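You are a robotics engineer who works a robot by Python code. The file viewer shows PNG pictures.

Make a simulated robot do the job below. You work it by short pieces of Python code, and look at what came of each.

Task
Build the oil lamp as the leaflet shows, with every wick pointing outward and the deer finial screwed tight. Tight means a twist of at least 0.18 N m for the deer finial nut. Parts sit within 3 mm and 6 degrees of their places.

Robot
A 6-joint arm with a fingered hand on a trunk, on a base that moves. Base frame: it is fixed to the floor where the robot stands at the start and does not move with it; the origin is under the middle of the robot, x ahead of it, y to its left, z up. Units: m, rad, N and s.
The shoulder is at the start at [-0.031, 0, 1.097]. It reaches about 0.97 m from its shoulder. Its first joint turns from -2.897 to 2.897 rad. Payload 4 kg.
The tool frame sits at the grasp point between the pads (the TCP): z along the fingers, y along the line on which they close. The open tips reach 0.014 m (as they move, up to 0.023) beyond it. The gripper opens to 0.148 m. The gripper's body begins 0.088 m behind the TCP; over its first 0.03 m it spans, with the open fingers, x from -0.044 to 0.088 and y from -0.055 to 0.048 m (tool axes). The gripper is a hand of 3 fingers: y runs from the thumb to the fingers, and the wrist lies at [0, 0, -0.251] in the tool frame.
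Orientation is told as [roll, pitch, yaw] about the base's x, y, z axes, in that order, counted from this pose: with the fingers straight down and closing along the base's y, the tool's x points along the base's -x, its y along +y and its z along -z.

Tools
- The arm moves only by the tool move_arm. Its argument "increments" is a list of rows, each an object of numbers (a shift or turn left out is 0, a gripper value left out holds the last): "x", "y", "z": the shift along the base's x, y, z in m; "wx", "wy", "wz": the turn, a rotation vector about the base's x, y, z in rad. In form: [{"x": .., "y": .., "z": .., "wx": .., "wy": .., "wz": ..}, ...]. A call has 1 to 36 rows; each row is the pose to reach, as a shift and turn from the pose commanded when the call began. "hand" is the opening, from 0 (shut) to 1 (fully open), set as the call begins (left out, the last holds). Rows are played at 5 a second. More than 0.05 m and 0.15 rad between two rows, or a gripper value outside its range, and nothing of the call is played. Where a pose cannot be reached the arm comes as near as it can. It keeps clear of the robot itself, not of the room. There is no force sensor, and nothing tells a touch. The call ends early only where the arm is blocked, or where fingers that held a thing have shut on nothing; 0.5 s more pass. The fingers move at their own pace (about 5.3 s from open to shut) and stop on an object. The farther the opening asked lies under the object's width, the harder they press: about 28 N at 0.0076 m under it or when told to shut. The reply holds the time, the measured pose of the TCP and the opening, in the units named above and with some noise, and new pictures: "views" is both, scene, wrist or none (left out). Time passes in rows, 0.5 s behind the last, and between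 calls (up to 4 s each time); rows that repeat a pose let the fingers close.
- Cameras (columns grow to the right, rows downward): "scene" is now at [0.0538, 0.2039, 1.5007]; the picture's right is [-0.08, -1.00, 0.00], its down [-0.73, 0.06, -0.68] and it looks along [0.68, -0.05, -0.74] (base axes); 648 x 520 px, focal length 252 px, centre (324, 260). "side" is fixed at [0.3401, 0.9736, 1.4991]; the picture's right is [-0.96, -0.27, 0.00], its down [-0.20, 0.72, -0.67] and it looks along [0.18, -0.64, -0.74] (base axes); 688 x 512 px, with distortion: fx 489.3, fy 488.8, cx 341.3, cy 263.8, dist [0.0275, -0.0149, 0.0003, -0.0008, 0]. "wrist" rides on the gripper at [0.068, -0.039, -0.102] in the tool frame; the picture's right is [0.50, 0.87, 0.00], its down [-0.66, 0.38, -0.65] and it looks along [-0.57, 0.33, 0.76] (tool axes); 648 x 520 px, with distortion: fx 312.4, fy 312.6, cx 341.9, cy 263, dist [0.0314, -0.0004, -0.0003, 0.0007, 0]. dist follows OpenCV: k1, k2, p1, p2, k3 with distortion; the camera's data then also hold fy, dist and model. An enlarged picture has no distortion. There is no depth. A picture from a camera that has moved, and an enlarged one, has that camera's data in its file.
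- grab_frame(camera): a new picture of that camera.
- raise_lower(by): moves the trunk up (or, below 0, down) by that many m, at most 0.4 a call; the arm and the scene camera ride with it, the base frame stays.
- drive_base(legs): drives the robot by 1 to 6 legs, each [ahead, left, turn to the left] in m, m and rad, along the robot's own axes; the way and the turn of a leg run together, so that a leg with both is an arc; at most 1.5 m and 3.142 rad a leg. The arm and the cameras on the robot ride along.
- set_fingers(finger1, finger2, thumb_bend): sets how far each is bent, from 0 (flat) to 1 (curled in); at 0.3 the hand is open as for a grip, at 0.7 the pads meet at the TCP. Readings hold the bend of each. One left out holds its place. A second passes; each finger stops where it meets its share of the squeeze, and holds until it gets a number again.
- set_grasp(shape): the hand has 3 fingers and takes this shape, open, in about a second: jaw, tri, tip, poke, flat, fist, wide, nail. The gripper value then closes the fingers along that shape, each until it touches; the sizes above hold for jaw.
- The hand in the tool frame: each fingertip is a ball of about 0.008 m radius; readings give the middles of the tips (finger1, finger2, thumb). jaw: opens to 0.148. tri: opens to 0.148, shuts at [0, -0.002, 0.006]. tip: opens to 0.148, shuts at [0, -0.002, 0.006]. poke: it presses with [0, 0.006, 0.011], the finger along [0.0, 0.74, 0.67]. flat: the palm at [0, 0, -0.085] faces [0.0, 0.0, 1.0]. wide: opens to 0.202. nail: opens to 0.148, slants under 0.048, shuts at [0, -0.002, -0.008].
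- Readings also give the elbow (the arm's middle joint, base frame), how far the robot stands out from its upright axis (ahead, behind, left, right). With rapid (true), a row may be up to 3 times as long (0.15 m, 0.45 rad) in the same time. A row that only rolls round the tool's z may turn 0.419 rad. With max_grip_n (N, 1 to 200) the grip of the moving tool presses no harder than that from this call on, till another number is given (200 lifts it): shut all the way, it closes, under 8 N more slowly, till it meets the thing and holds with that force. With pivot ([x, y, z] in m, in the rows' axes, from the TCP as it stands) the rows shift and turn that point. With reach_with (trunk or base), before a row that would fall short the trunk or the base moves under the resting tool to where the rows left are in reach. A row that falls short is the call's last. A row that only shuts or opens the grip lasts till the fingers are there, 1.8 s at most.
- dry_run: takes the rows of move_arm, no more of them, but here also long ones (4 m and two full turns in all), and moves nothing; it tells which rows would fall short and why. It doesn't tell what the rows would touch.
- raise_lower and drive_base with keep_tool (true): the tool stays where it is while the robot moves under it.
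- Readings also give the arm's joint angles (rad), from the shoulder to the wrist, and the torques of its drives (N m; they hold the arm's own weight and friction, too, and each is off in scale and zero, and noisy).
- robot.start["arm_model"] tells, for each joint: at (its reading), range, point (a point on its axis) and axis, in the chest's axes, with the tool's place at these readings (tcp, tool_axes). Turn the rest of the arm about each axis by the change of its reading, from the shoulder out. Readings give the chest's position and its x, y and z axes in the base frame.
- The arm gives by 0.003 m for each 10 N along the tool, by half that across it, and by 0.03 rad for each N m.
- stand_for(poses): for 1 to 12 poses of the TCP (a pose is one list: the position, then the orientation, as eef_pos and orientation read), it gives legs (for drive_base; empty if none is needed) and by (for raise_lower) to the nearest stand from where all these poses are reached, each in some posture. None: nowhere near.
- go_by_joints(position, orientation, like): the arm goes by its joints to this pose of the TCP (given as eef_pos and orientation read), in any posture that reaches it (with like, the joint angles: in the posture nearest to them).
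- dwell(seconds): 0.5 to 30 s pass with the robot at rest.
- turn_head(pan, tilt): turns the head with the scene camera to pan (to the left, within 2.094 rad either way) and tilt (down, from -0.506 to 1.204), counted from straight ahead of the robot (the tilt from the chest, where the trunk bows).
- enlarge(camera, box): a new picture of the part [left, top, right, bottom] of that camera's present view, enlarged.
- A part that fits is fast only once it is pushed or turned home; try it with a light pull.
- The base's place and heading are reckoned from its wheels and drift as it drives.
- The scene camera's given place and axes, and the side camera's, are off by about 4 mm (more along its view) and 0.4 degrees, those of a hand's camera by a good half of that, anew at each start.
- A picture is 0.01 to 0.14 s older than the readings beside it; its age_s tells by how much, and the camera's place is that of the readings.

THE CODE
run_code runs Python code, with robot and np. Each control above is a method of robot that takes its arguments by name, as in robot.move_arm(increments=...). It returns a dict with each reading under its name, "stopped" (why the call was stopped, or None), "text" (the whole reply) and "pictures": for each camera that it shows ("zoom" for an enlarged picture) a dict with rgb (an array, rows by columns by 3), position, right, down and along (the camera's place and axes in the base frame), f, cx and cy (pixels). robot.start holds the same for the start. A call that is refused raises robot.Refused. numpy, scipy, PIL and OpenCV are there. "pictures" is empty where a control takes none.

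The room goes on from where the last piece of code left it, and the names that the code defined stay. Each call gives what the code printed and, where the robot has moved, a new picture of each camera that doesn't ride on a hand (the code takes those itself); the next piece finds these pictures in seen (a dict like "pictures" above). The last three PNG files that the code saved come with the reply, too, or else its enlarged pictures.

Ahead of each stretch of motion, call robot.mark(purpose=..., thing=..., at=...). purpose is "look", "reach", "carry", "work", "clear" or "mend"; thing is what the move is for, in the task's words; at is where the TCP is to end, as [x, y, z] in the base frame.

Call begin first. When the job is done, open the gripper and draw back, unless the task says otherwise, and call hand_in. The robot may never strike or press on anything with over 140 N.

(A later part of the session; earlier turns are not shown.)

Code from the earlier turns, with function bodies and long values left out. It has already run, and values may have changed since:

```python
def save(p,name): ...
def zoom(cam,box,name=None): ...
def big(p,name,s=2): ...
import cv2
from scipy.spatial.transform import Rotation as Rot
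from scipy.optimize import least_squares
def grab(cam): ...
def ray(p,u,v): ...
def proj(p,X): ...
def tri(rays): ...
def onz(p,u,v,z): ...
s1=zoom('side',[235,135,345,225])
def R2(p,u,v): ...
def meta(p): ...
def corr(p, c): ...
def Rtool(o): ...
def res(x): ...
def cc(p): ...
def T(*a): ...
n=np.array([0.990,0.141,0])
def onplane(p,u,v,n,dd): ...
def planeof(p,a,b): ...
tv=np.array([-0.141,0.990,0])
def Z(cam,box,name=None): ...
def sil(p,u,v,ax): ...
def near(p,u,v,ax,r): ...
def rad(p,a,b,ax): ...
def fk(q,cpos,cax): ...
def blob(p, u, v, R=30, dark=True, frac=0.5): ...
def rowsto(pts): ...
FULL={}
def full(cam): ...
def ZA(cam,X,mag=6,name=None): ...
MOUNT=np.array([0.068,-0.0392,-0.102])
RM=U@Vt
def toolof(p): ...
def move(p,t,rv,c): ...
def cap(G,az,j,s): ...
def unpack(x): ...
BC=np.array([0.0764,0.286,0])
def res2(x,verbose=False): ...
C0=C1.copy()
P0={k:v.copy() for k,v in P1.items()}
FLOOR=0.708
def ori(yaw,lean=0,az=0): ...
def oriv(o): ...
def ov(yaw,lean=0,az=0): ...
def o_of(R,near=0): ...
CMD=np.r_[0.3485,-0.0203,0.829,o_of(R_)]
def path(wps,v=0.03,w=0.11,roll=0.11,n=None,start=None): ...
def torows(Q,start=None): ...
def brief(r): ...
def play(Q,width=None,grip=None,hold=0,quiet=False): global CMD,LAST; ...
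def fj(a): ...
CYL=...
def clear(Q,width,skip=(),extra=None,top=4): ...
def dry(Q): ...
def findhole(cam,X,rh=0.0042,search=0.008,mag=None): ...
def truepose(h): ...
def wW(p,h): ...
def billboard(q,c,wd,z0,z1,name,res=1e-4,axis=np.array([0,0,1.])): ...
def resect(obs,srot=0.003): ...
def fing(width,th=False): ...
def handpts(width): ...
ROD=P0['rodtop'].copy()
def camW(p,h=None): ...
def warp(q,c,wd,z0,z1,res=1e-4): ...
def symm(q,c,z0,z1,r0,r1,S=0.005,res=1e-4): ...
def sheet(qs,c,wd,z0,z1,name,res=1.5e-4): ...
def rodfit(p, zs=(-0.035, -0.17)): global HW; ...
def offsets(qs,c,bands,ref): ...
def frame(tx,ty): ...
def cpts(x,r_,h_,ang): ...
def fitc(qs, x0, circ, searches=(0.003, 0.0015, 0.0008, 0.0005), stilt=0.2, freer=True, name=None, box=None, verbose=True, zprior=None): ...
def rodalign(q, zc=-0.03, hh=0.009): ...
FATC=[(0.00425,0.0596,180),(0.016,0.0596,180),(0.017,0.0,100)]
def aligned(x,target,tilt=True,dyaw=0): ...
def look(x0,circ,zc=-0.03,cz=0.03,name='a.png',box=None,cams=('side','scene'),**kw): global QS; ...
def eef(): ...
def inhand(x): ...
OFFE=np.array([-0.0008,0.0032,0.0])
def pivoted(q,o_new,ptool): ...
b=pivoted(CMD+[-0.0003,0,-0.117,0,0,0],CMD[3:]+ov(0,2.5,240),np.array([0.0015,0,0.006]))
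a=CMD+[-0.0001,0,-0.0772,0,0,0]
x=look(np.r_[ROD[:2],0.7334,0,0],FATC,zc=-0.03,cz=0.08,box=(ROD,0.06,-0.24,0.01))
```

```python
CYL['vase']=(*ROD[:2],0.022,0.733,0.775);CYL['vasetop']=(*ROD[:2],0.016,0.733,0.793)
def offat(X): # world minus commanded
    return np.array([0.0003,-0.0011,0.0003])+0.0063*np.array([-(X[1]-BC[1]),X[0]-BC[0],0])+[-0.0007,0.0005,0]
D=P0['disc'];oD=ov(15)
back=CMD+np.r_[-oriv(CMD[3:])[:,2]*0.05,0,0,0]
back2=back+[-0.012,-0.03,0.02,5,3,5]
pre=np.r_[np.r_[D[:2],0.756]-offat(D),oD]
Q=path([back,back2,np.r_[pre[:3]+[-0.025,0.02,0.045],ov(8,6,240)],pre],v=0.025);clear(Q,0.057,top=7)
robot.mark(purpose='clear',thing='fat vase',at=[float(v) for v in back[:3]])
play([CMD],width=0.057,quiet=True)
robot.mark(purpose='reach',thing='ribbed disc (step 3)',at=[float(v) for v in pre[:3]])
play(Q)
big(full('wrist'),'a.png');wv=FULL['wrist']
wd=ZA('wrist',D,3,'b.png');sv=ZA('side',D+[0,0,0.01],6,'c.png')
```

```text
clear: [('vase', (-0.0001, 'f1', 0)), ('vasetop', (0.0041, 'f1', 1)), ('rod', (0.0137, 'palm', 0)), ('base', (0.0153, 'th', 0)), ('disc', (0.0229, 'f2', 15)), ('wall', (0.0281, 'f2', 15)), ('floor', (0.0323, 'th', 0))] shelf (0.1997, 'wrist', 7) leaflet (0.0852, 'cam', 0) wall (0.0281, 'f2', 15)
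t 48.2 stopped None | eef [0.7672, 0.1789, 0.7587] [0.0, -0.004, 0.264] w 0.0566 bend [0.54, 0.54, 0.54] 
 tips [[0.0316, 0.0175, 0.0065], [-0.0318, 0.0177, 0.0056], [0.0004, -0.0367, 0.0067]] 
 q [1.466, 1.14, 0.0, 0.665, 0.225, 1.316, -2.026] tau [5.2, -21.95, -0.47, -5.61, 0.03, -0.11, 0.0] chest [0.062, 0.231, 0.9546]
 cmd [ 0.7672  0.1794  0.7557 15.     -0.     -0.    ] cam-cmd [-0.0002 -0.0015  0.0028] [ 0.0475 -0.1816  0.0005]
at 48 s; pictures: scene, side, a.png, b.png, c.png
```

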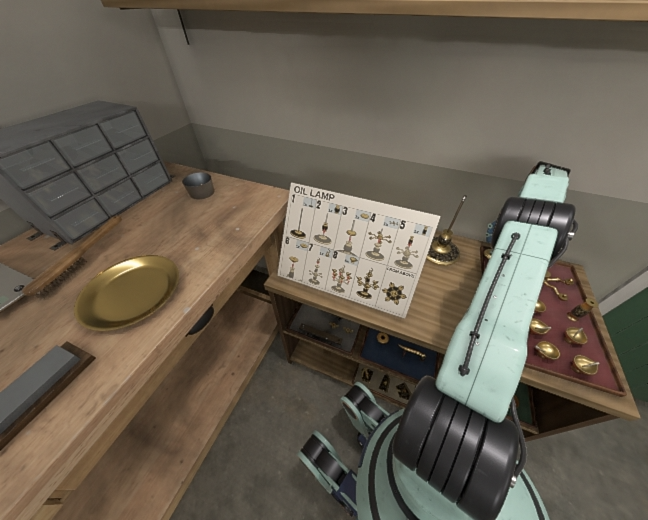

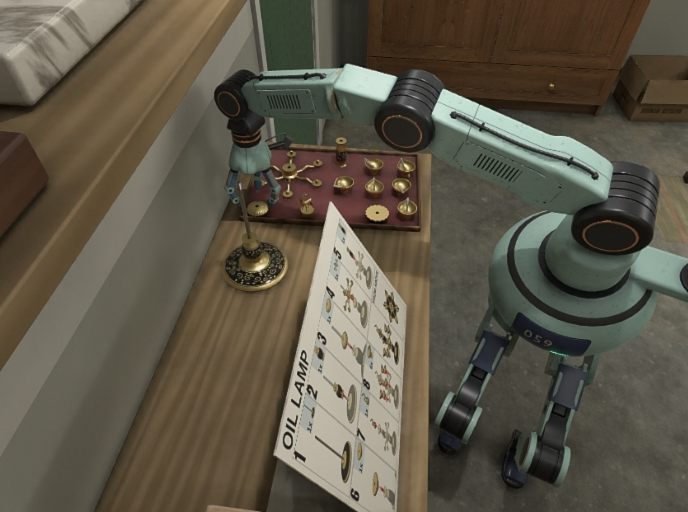

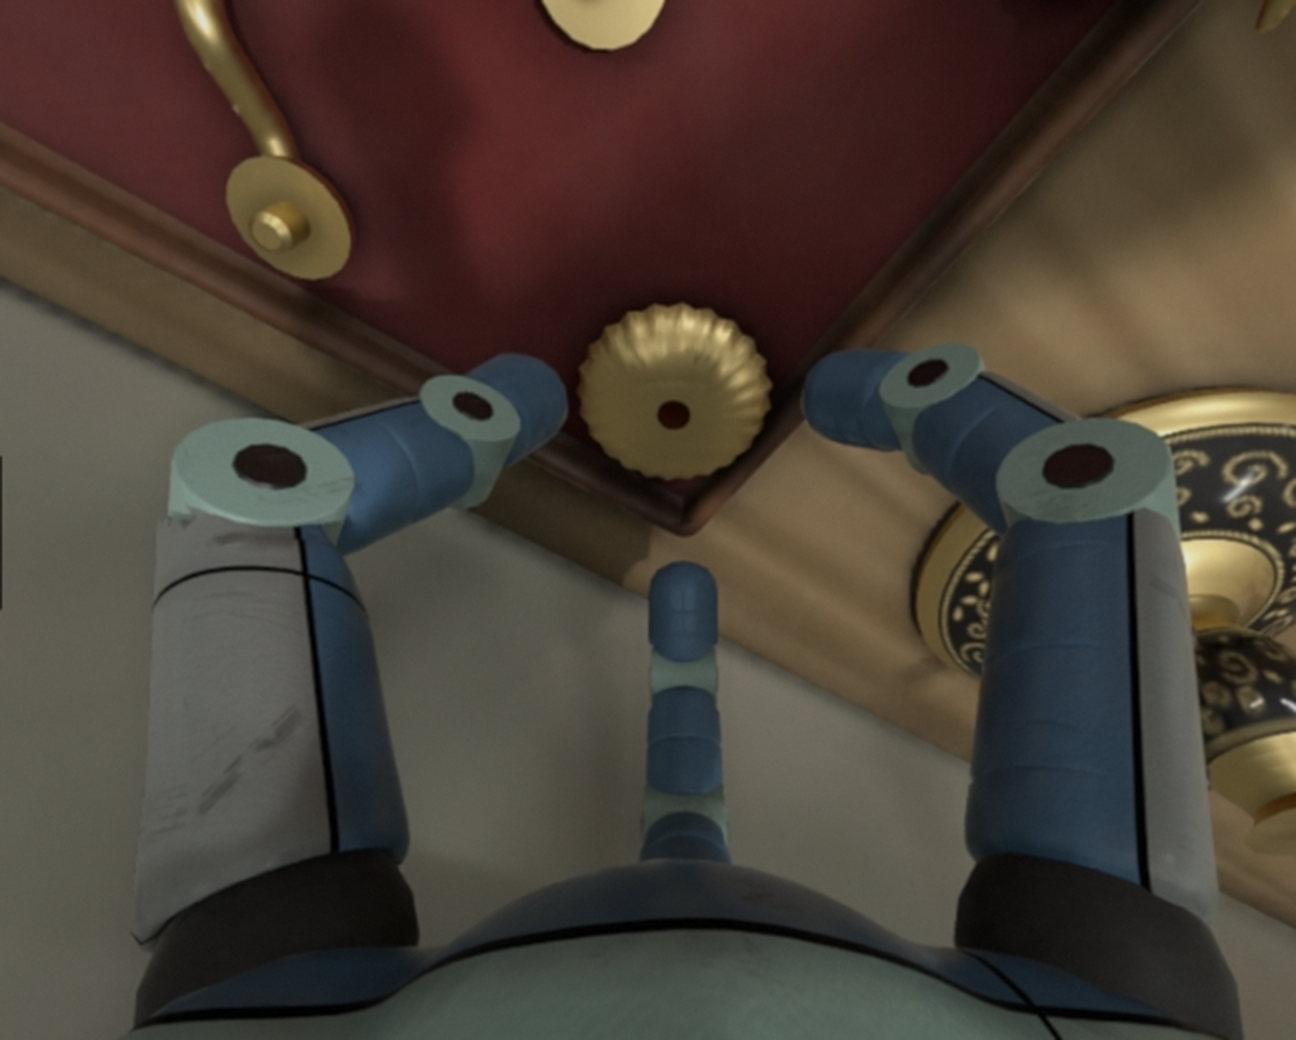

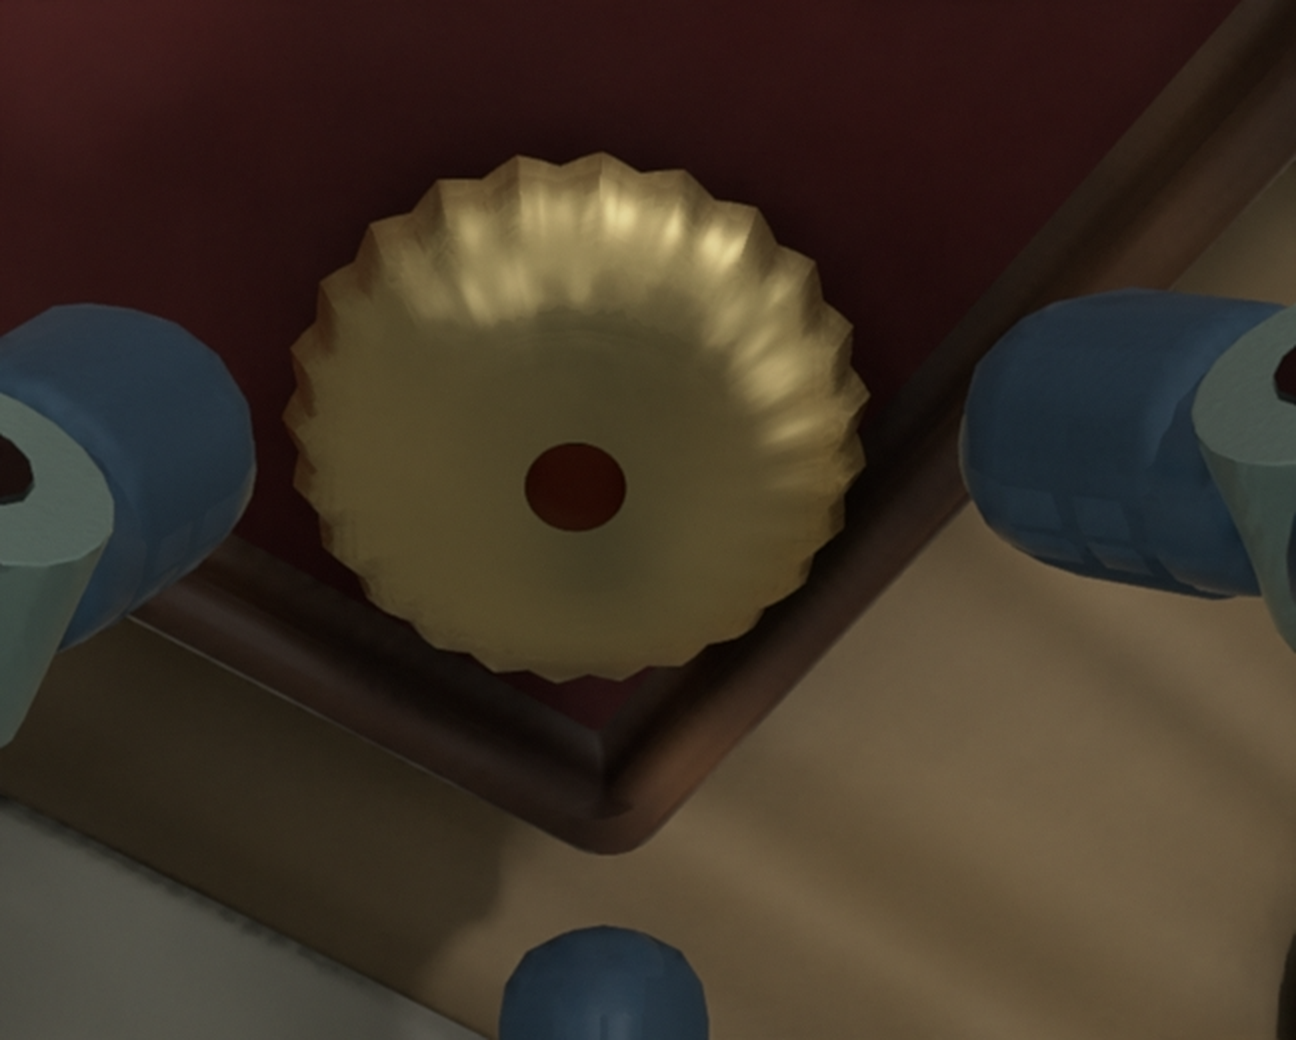

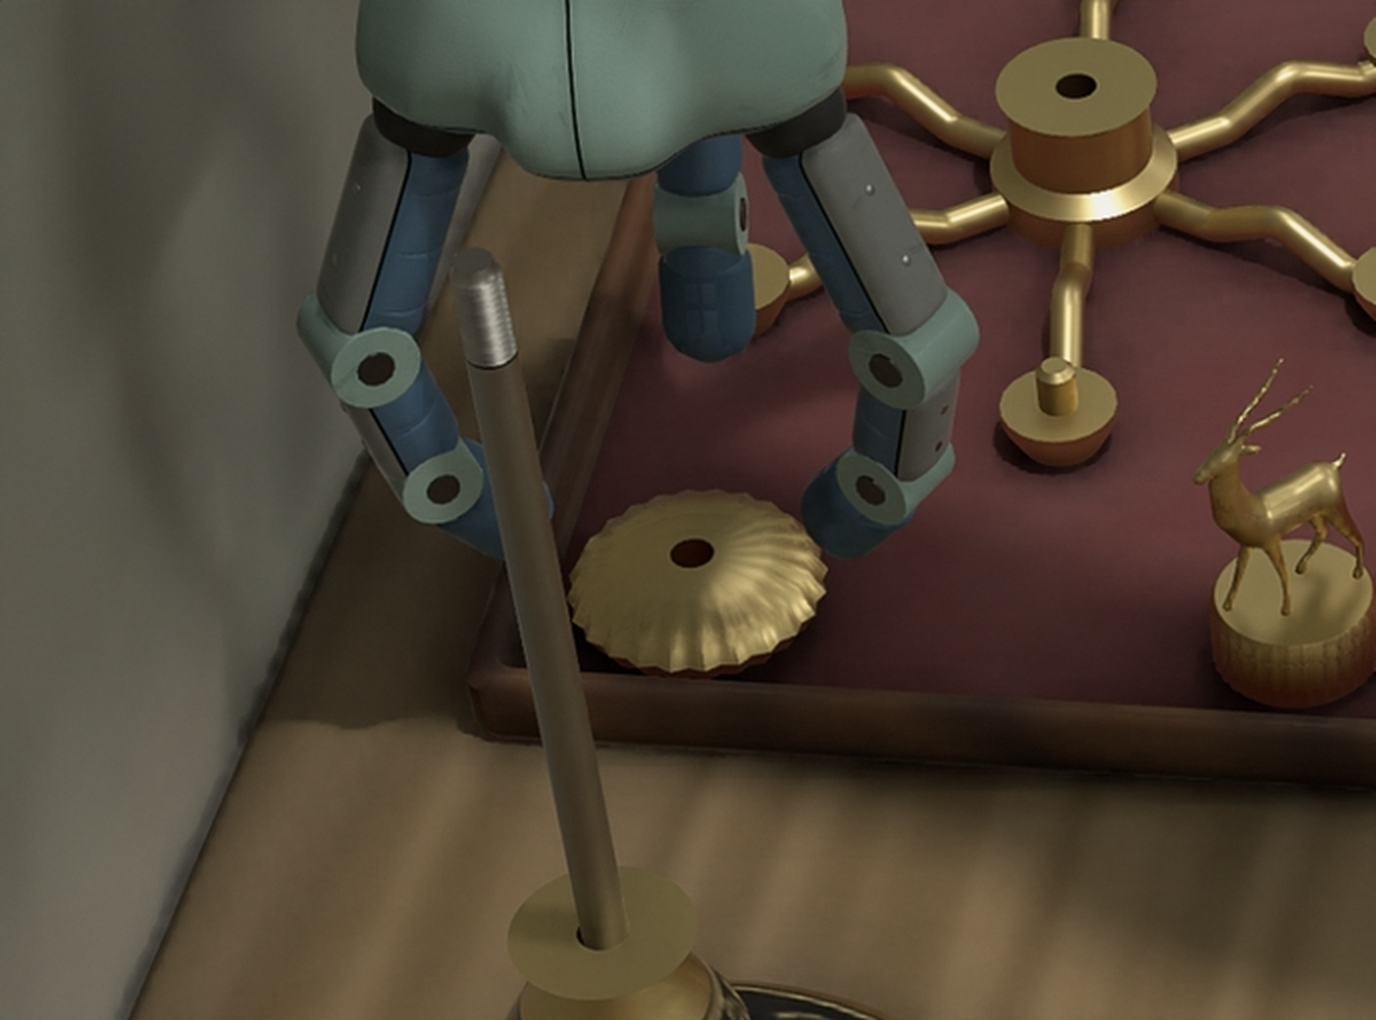

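```python
def wE(p,h=None):
    # wrist picture placed by the TCP reading plus the frame offset
    p_,R_=eef();off=offat(p_);R_=Rot.from_euler('z',0.0063).as_matrix()@R_;p_=p_+off
    q=dict(p);q['position']=p_+R_@MOUNT;q['right'],q['down'],q['along']=(R_@RM).T;q=corr(q,C0[2])
    if h is not None: q['position']=q['position']+h
    return q
q=wE(wd);b=blob(wd,576,486,150);print(b,onz(q,b[0]/2,b[1]/2,D[2])-D)
X,e=tri([R2(q,*b),R2(cc(sv),*blob(sv,692,553,40))]);print(X,e)
X,e=tri([R2(wE(wv),269,230),R2(cc(s1),346,512)]);print(X-P0['p6'],e)
q=wE(wd,D-onz(q,b[0]/2,b[1]/2,D[2]))
teeth=[(601,152),(683,170),(756,207),(815,260),(853,325),(871,396),(864,466),(518,156),(440,180),(372,224),(321,284),(290,351),(283,422),(294,490),(557,683),(621,682),(496,671),(683,666)]
s=least_squares(lambda x:[np.linalg.norm(onz(q,u/2,v/2,x[1])[:2]-D[:2])-x[0] for u,v in teeth],[0.025,0.716],x_scale=1e-3);print('teeth r,z',s.x,s.fun*1e3)
def at(X): return np.array([(X-D)@n,(X-D)@tv,X[2]])
print('inner floor corner',at(onz(q,600/2,735/2,FLOOR)),'inner top corner',[at(onz(q,603/2,812/2,z)) for z in(0.715,0.717,0.719)])
print('side inner top corner',[at(onz(cc(sv),500/2,665/2,z)) for z in(0.715,0.717,0.719)])
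print('floor lines',at(onz(q,240/2,535/2,FLOOR)),at(onz(q,1240/2,5/2,FLOOR)))
print('lower edge of the disc',near(sv,712,672,D,0.0252),near(sv,712,679,D,0.0252))
pE,RE=eef();pE=pE+offat(pE)
for az,j,s_,p,uv in [(270,'d',1,wv,(472,406)),(270,'m',1,wv,(270,466)),(30,'d',-1,wv,(928,373)),(30,'m',-1,wv,(1078,466)),(150,'m',-1,sv,(375,369)),(150,'d',-1,sv,(443,489)),(30,'m',1,sv,(885,370)),(30,'d',1,sv,(871,490))]:
    o,d=R2(wE(p) if p['cam']=='wrist' else cc(p),*uv);o=RE.T@(o-pE);d=RE.T@d;a=np.radians(az);tg=np.array([-np.sin(a),np.cos(a),0])
    X=o+d*(s_*(0.0091 if j=='m' else 0.0086)-o@tg)/(d@tg);print(p['cam'],az,j,np.array([X[0]*np.cos(a)+X[1]*np.sin(a),X[2]]))
```

```text
(np.float64(575.552013305932), np.float64(487.2712825246439)) [ 0.003  -0.0012  0.    ]
[0.7694 0.182  0.7231] [np.float64(0.0013506628599018505), np.float64(0.0013506628599019464)]
[ 0.0013 -0.0011 -0.0005] [np.float64(0.0008074053283071727), np.float64(0.0008074053283074816)]
teeth r,z [0.0259 0.717 ] [ 0.1765  0.1303  0.1132  0.1361 -0.0069 -0.0489 -0.3732  0.1332  0.0971 -0.0171 -0.1784 -0.1629 -0.3326 -0.2492  0.2085  0.3275 -0.0636  0.1104]
inner floor corner [0.0302 0.0256 0.708 ] inner top corner [array([0.0337, 0.0287, 0.715 ]), array([0.0324, 0.0277, 0.717 ]), array([0.031 , 0.0266, 0.719 ])]
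side inner top corner [array([0.0329, 0.0274, 0.715 ]), array([0.032 , 0.0295, 0.717 ]), array([0.0311, 0.0315, 0.719 ])]
floor lines [ 0.0317 -0.0169  0.708 ] [-0.0594  0.0213  0.708 ]
lower edge of the disc 0.7147997324141229 0.7129914705581504
wrist 270 d [ 0.0448 -0.0154]
wrist 270 m [ 0.0612 -0.0444]
wrist 30 d [ 0.051  -0.0096]
wrist 30 m [ 0.0593 -0.0425]
side 150 m [ 0.0567 -0.0406]
side 150 d [ 0.0486 -0.0079]
side 30 m [ 0.0626 -0.0439]
side 30 d [ 0.0551 -0.0115]
at 48 s; pictures: none, as the robot has not moved
```

```python
def handW(X,rh=0.0042,search=0.006,pt=None):
    # true TCP from the wrist view of a known hole (z kept from the reading)
    p=full('wrist');q=wE(p);dist=np.linalg.norm(X-q['position']);mag=float(np.clip(18/(rh/dist*p['f']),1.3,6))
    p,u,v=findhole('wrist',X,rh,search,mag);d=X-onz(wE(p),u/2,v/2,X[2]);pE=eef()[0];W_=pE+offat(pE)+d
    print('hand true',W_,'extra off',d*1e3,'true-cmd',(W_-CMD[:3])*1e3);return W_
dg=np.array([np.cos(np.radians(46)),np.sin(np.radians(46)),0])
W_=handW(D,search=0.01)
tgt=np.r_[D[:2],0.7365]-0.003*dg
play(path([np.r_[CMD[:2]+(tgt-W_)[:2],0.7355,oD]],v=0.008))
W_=handW(D,search=0.01);print(W_-tgt)
sv=ZA('side',D+[0,0,0.01],6,'c.png');wd=ZA('wrist',D,2,'b.png')
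```

```text
hand true [0.7645 0.1839 0.759 ] extra off [-2.9963  1.2547  0.    ] true-cmd [-2.6907  4.4757  3.3   ]
t 49.3 stopped None | eef [0.7686, 0.1753, 0.7378] [0.0, -0.004, 0.264] w 0.0566 bend [0.54, 0.54, 0.54] 
 tips [[0.0316, 0.0175, 0.0065], [-0.0318, 0.0177, 0.0056], [0.0004, -0.0367, 0.0067]] 
 q [1.464, 1.171, 0.0, 0.661, 0.227, 1.288, -2.03] tau [5.05, -22.47, -0.27, -5.42, -0.04, -0.13, 0.03] chest [0.0622, 0.2309, 0.9546]
 cmd [ 0.768   0.1766  0.7355 15.      0.      0.    ] cam-cmd [-0.0004 -0.0009  0.0019] [ 0.1109 -0.1897  0.0197]
hand true [0.7661 0.1808 0.7381] extra off [-2.833   1.7734  0.    ] true-cmd [-1.9592  4.2834  2.6   ]
[ 0.0007 -0.0002  0.0016]
at 49 s; pictures: scene, side, c.png, b.png
```

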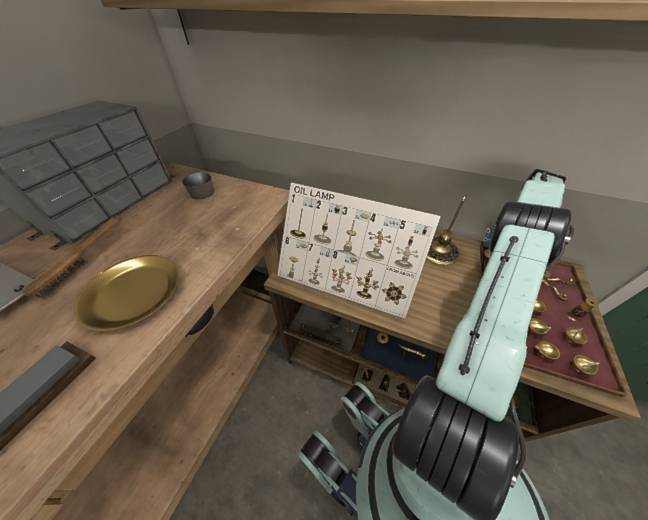

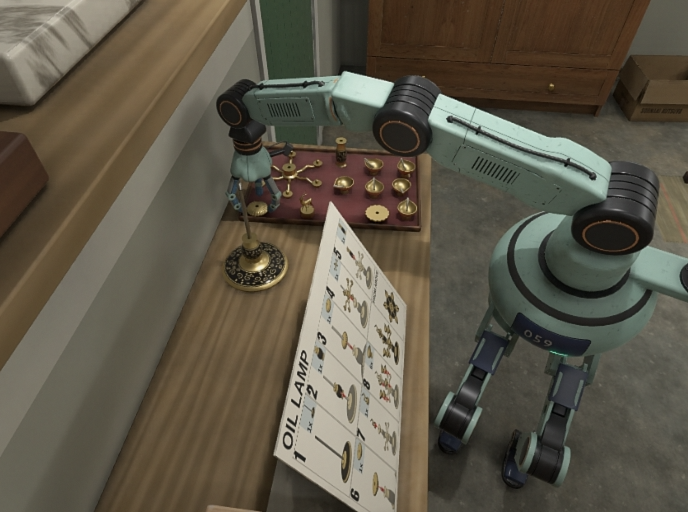

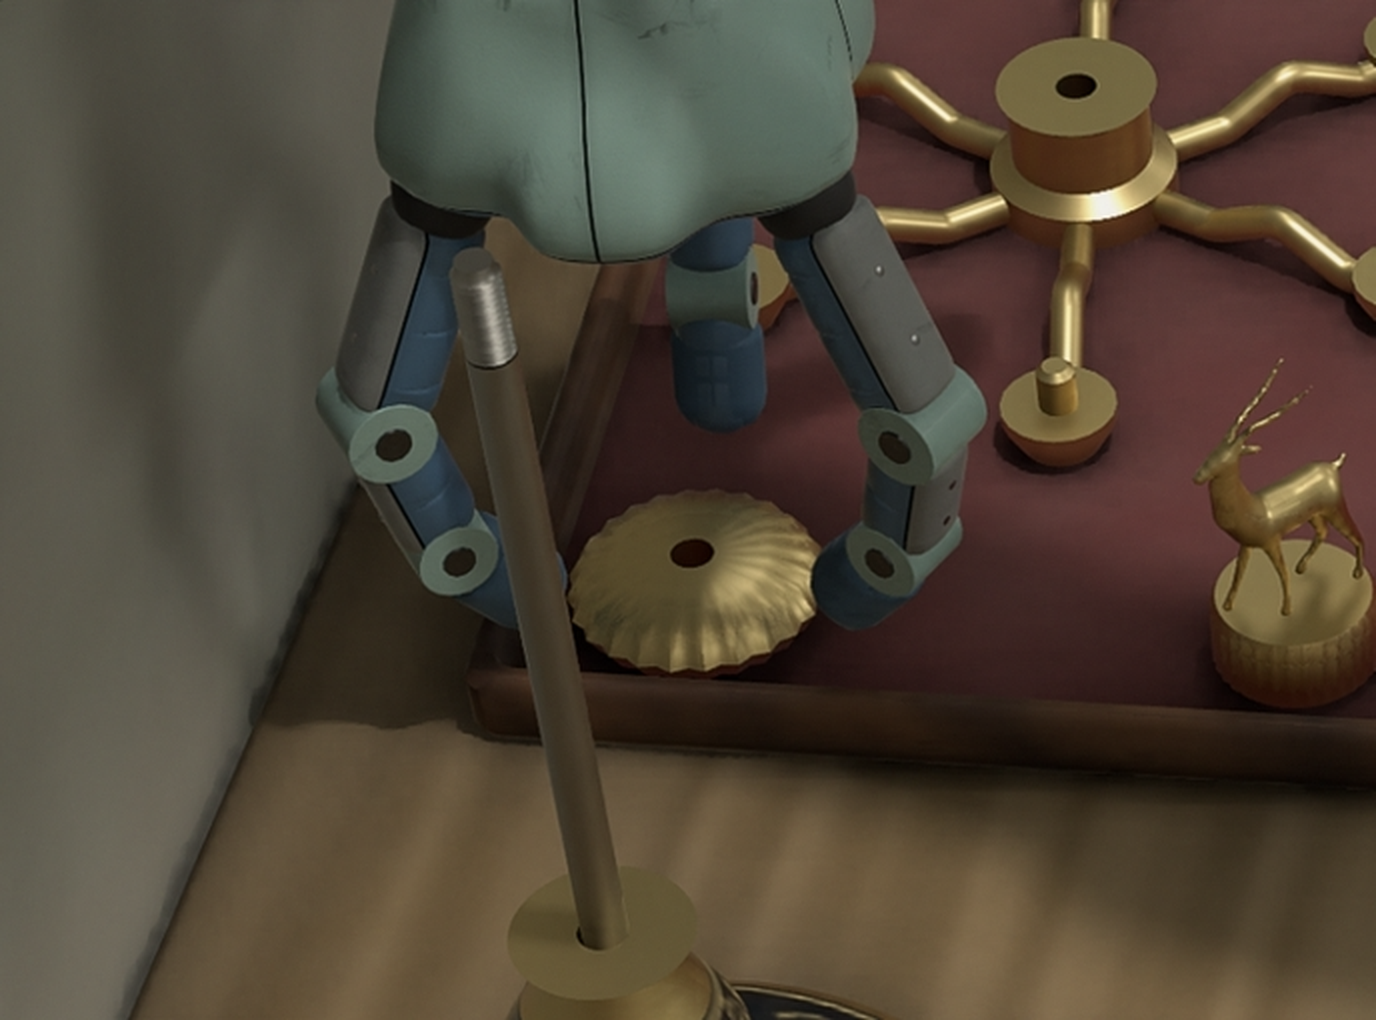

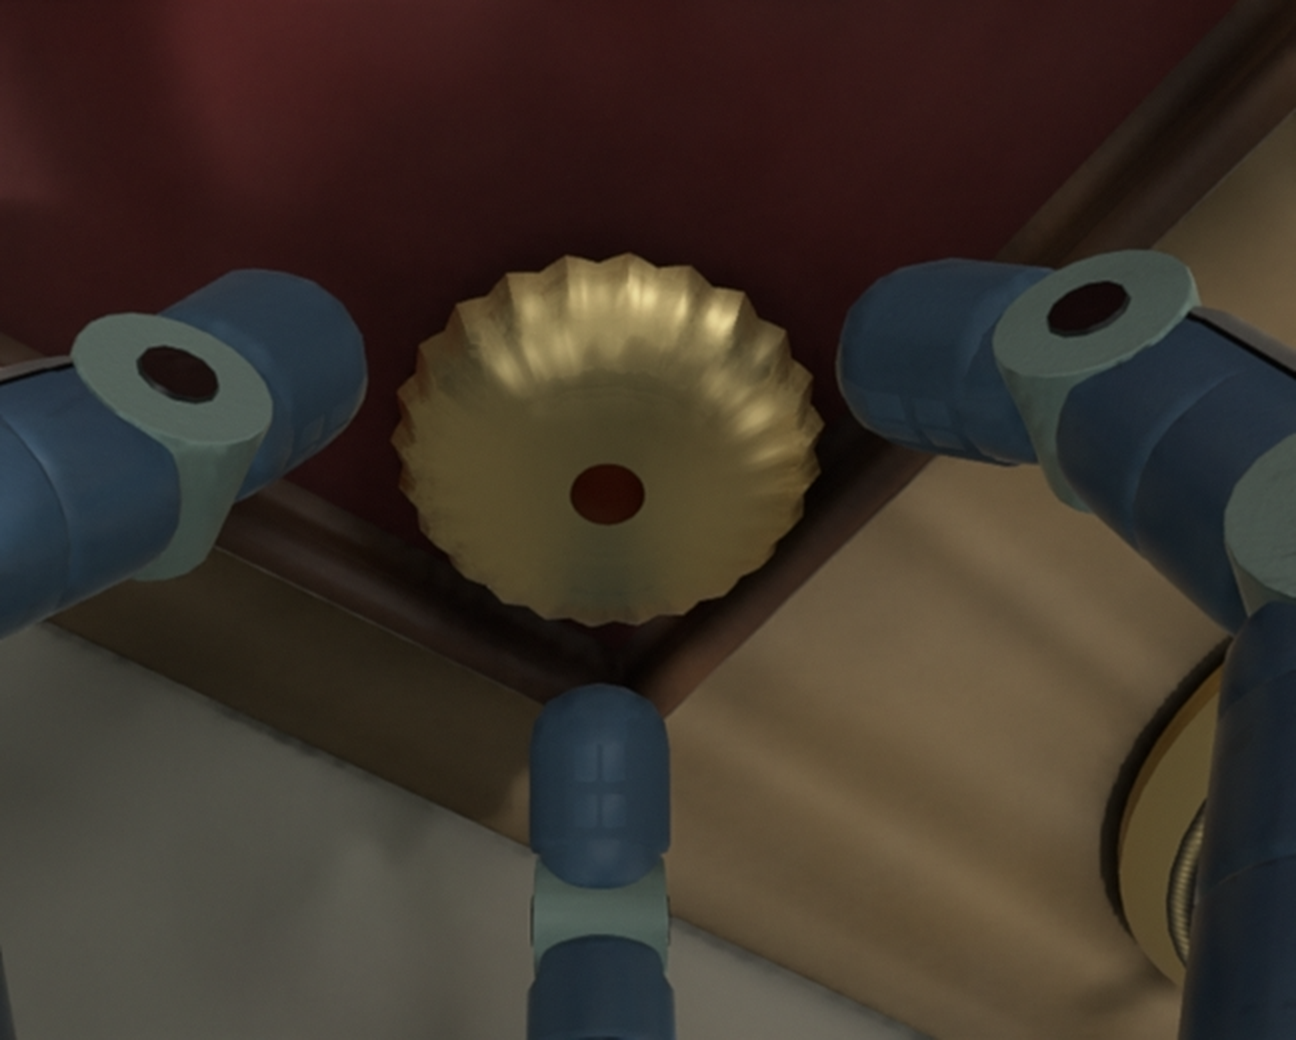

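```python
def caps_wrist():
    p=full('wrist');q=dict(p);q['position']=MOUNT;q['right'],q['down'],q['along']=RM.T;q=corr(q,C0[2]);out={}
    for az,s_,i in((30,-1,0),(270,1,2)):
        t=LAST['fingertips'][i];J=fing(2*(np.hypot(t[0],t[1])-0.008),az==270)
        for j,Jk,w_ in(('m',J[1],0.0091),('d',J[2],0.0086)):
            e=proj(q,cap(np.r_[Jk,w_,Jk,w_],az,j,s_))[0];g0=np.asarray(p['rgb']).astype(np.float32)[...,1];rp=13 if j=='m' else 7
            g=cv2.GaussianBlur(g0,(0,0),rp*.5)-cv2.GaussianBlur(g0,(0,0),rp*1.2);u,v=int(e[0]),int(e[1]);sub=g[v-14:v+15,u-18:u+19];jj,ii=np.unravel_index(sub.argmin(),sub.shape)
            b=blob(p,2*(u-18+ii),2*(v-14+jj),rp*6.5);o,d=R2(q,*b);a=np.radians(az);tg=np.array([-np.sin(a),np.cos(a),0]);X=o+d*(s_*w_-o@tg)/(d@tg)
            out[az,j]=np.array([X[0]*np.cos(a)+X[1]*np.sin(a),X[2],w_])
    return out
cw=caps_wrist();print(cw)
b=blob(wd,607,494,110);pE,RE=eef();RE=Rot.from_euler('z',0.0063).as_matrix()@RE;pE=pE+offat(pE)
L=[(150,'m',-1,blob(sv,394,444,44)),(150,'d',-1,blob(sv,459,561,40)),(30,'m',1,blob(sv,895,446,44)),(30,'d',1,blob(sv,878,562,40))]
def rs(t):
    r=list((proj(wE(wd,t),D)[0]-np.array(b)/2)/wd['f']*0.14)
    for az,j,s_,uv in L: r+=list((proj(cc(sv),pE+t+RE@cap(np.r_[cw[30,j],cw[30,j]],az,j,s_))[0]-np.array(uv)/2)/sv['f']*1.15/2)
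    return np.array(r)*1e3
s=least_squares(rs,np.zeros(3),x_scale=1e-3);print(s.x,s.fun,pE+s.x)
```

```text
{(30, 'm'): array([ 0.0592, -0.0429,  0.0091]), (30, 'd'): array([ 0.0509, -0.01  ,  0.0086]), (270, 'm'): array([ 0.0613, -0.044 ,  0.0091]), (270, 'd'): array([ 0.0446, -0.0148,  0.0086])}
[-0.0031  0.0016  0.0004] [-0.0211  0.0378 -0.1289 -0.0938  0.0062  0.0308  0.1077 -0.0403 -0.0545  0.0752] [0.7658 0.1806 0.7385]
at 49 s; pictures: none, as the robot has not moved
```

```python
a=CMD+[-0.0003,0.0002,-0.0095,0,0,0];b=a+np.r_[-0.007*dg+[0,0,-0.0008],0,0,0];c=a+np.r_[-0.0145*dg+[0,0,-0.002],0,0,0]
robot.mark(purpose='work',thing='ribbed disc (ease it out of the tray corner)',at=[float(v) for v in c[:3]])
play(np.vstack([path([a],n=3),path([b,c],n=5,start=a)]))
p,u,v=findhole('side',D-0.011*dg,search=0.012);Dn=onz(cc(p),u/2,v/2,D[2]);print(Dn,Dn-D);big(p,'c.png')
W_=handW(Dn,search=0.01);print(W_-Dn)
wd=ZA('wrist',Dn,2,'b.png')
```

```text
t 51.2 stopped None | eef [0.7585, 0.167, 0.7235] [0.0, -0.006, 0.264] w 0.058 bend [0.54, 0.54, 0.54] 
 tips [[0.0316, 0.0175, 0.0065], [-0.0318, 0.0177, 0.0056], [0.0004, -0.0367, 0.0067]] 
 q [1.475, 1.138, 0.0, 0.775, 0.234, 1.213, -2.059] tau [5.28, -21.72, -0.28, -5.17, -0.2, 0.0, -0.01] chest [0.0621, 0.2309, 0.9546]
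 cmd [ 0.7577  0.1663  0.724  15.      0.      0.    ] cam-cmd [-0.0001  0.0002 -0.0008] [ 0.1299 -0.2557 -0.0131]
[0.7597 0.1754 0.7242] [-0.0077 -0.0078  0.    ]
hand true [0.7559 0.1727 0.7238] extra off [-2.9823  2.0107  0.    ] true-cmd [-1.7837  6.3876 -0.2   ]
[-0.0039 -0.0027 -0.0004]
at 51 s; pictures: scene, side, c.png, b.png
```

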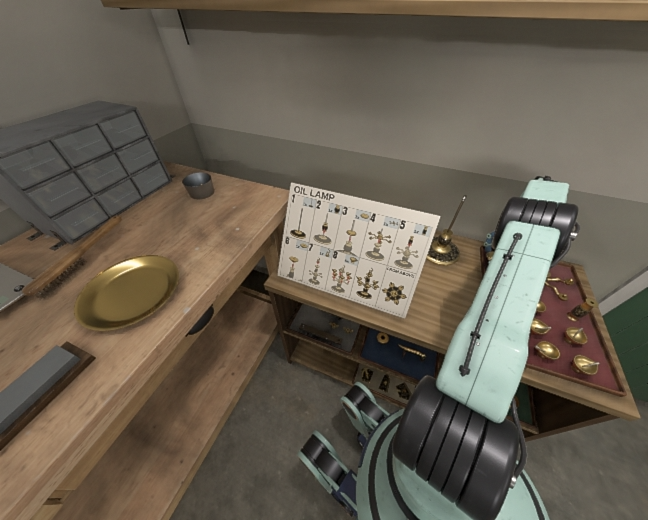

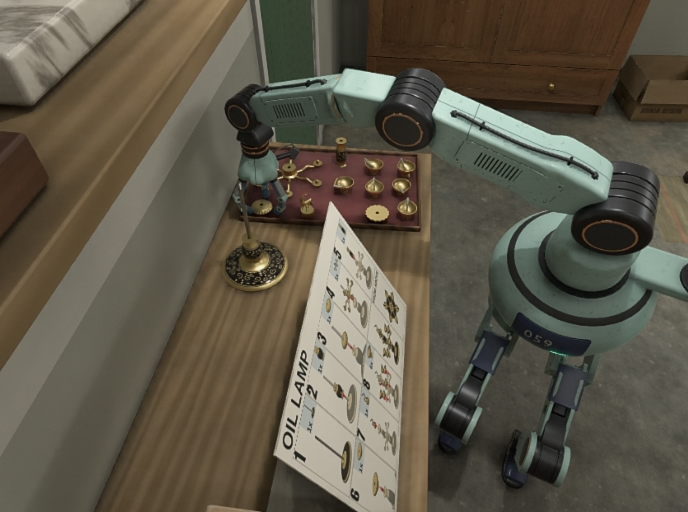

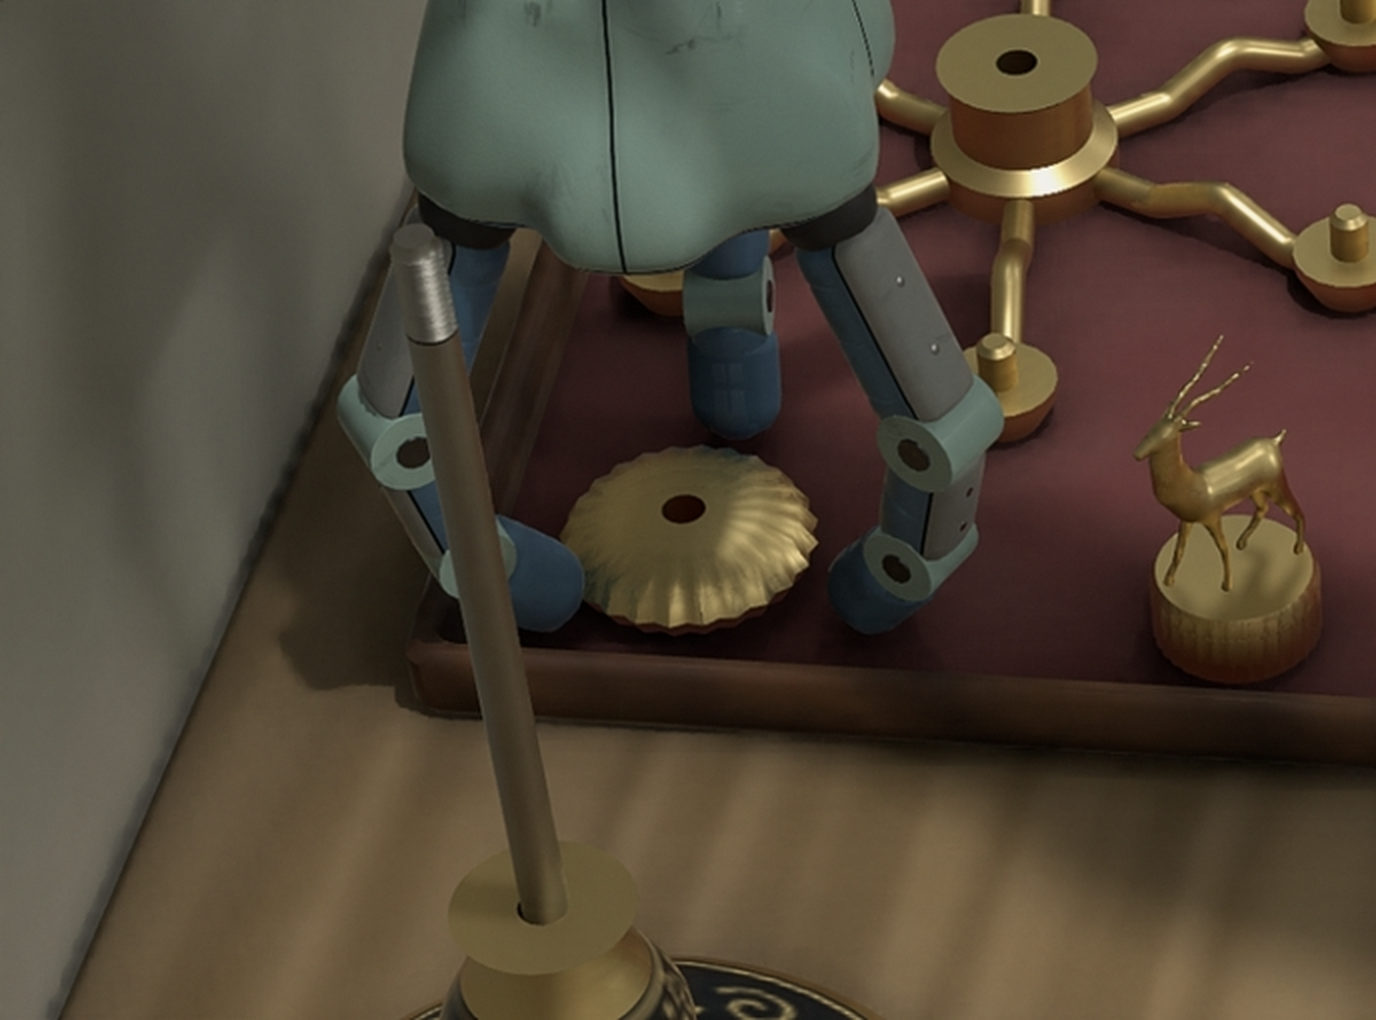

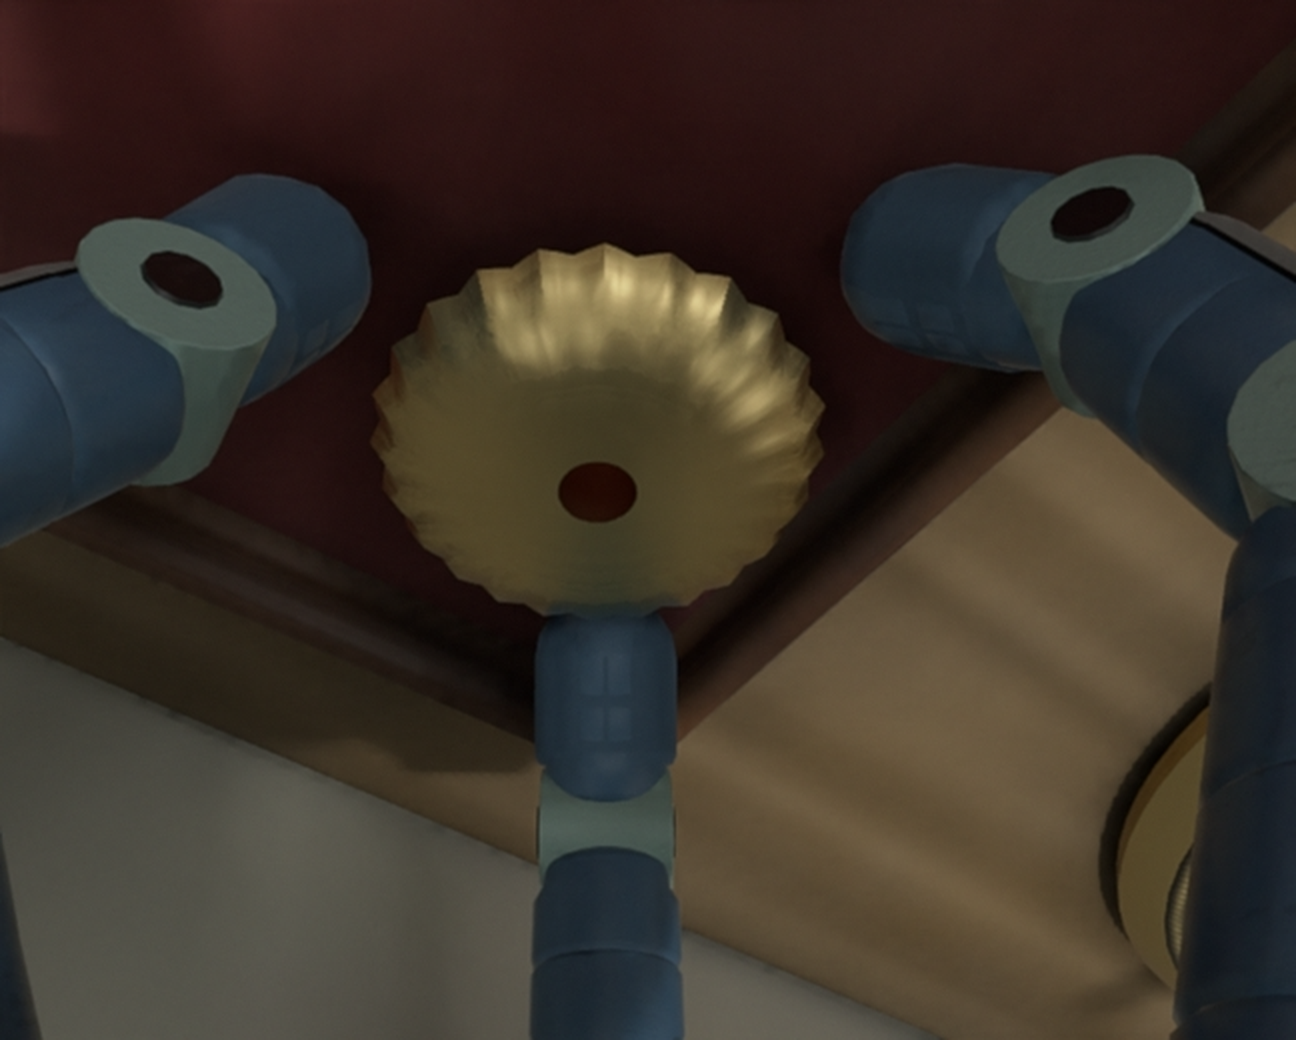

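```python
a=CMD+[0.0005,0.0015,-0.0014,0,0,0]
robot.mark(purpose='reach',thing='ribbed disc (step 3)',at=[float(v) for v in a[:3]])
play([a],quiet=True)
play([CMD]*2,width=0,grip=8)
p,u,v=findhole('side',Dn-0.002*dg,search=0.008);Dn=onz(cc(p),u/2,v/2,D[2]);print(Dn,Dn-D);big(p,'c.png')
W_=handW(Dn,search=0.01);print(W_-Dn)
wd=ZA('wrist',Dn,2,'b.png')
```

```text
t 53.5 stopped None | eef [0.7586, 0.1683, 0.7233] [0.0, -0.004, 0.264] w 0.0459 bend [0.6, 0.55, 0.58] 
 tips [[0.0234, 0.0132, 0.0053], [-0.031, 0.0183, 0.0045], [0.0002, -0.0279, 0.0056]] 
 q [1.473, 1.14, 0.0, 0.771, 0.234, 1.213, -2.056] tau [4.64, -22.01, -0.32, -5.19, 0.06, -0.03, 0.03] chest [0.062, 0.2309, 0.9546]
 cmd [ 0.7582  0.1678  0.7226 15.      0.      0.    ] cam-cmd [-0.0008 -0.0009 -0.0006] [ 0.2177 -0.2478  0.0024]
[0.76   0.1764 0.7242] [-0.0074 -0.0068  0.    ]
hand true [0.756  0.1736 0.7236] extra off [-2.9464  1.6062  0.    ] true-cmd [-2.156   5.7837  1.    ]
[-0.004  -0.0028 -0.0006]
at 54 s; pictures: scene, side, c.png, b.png
```

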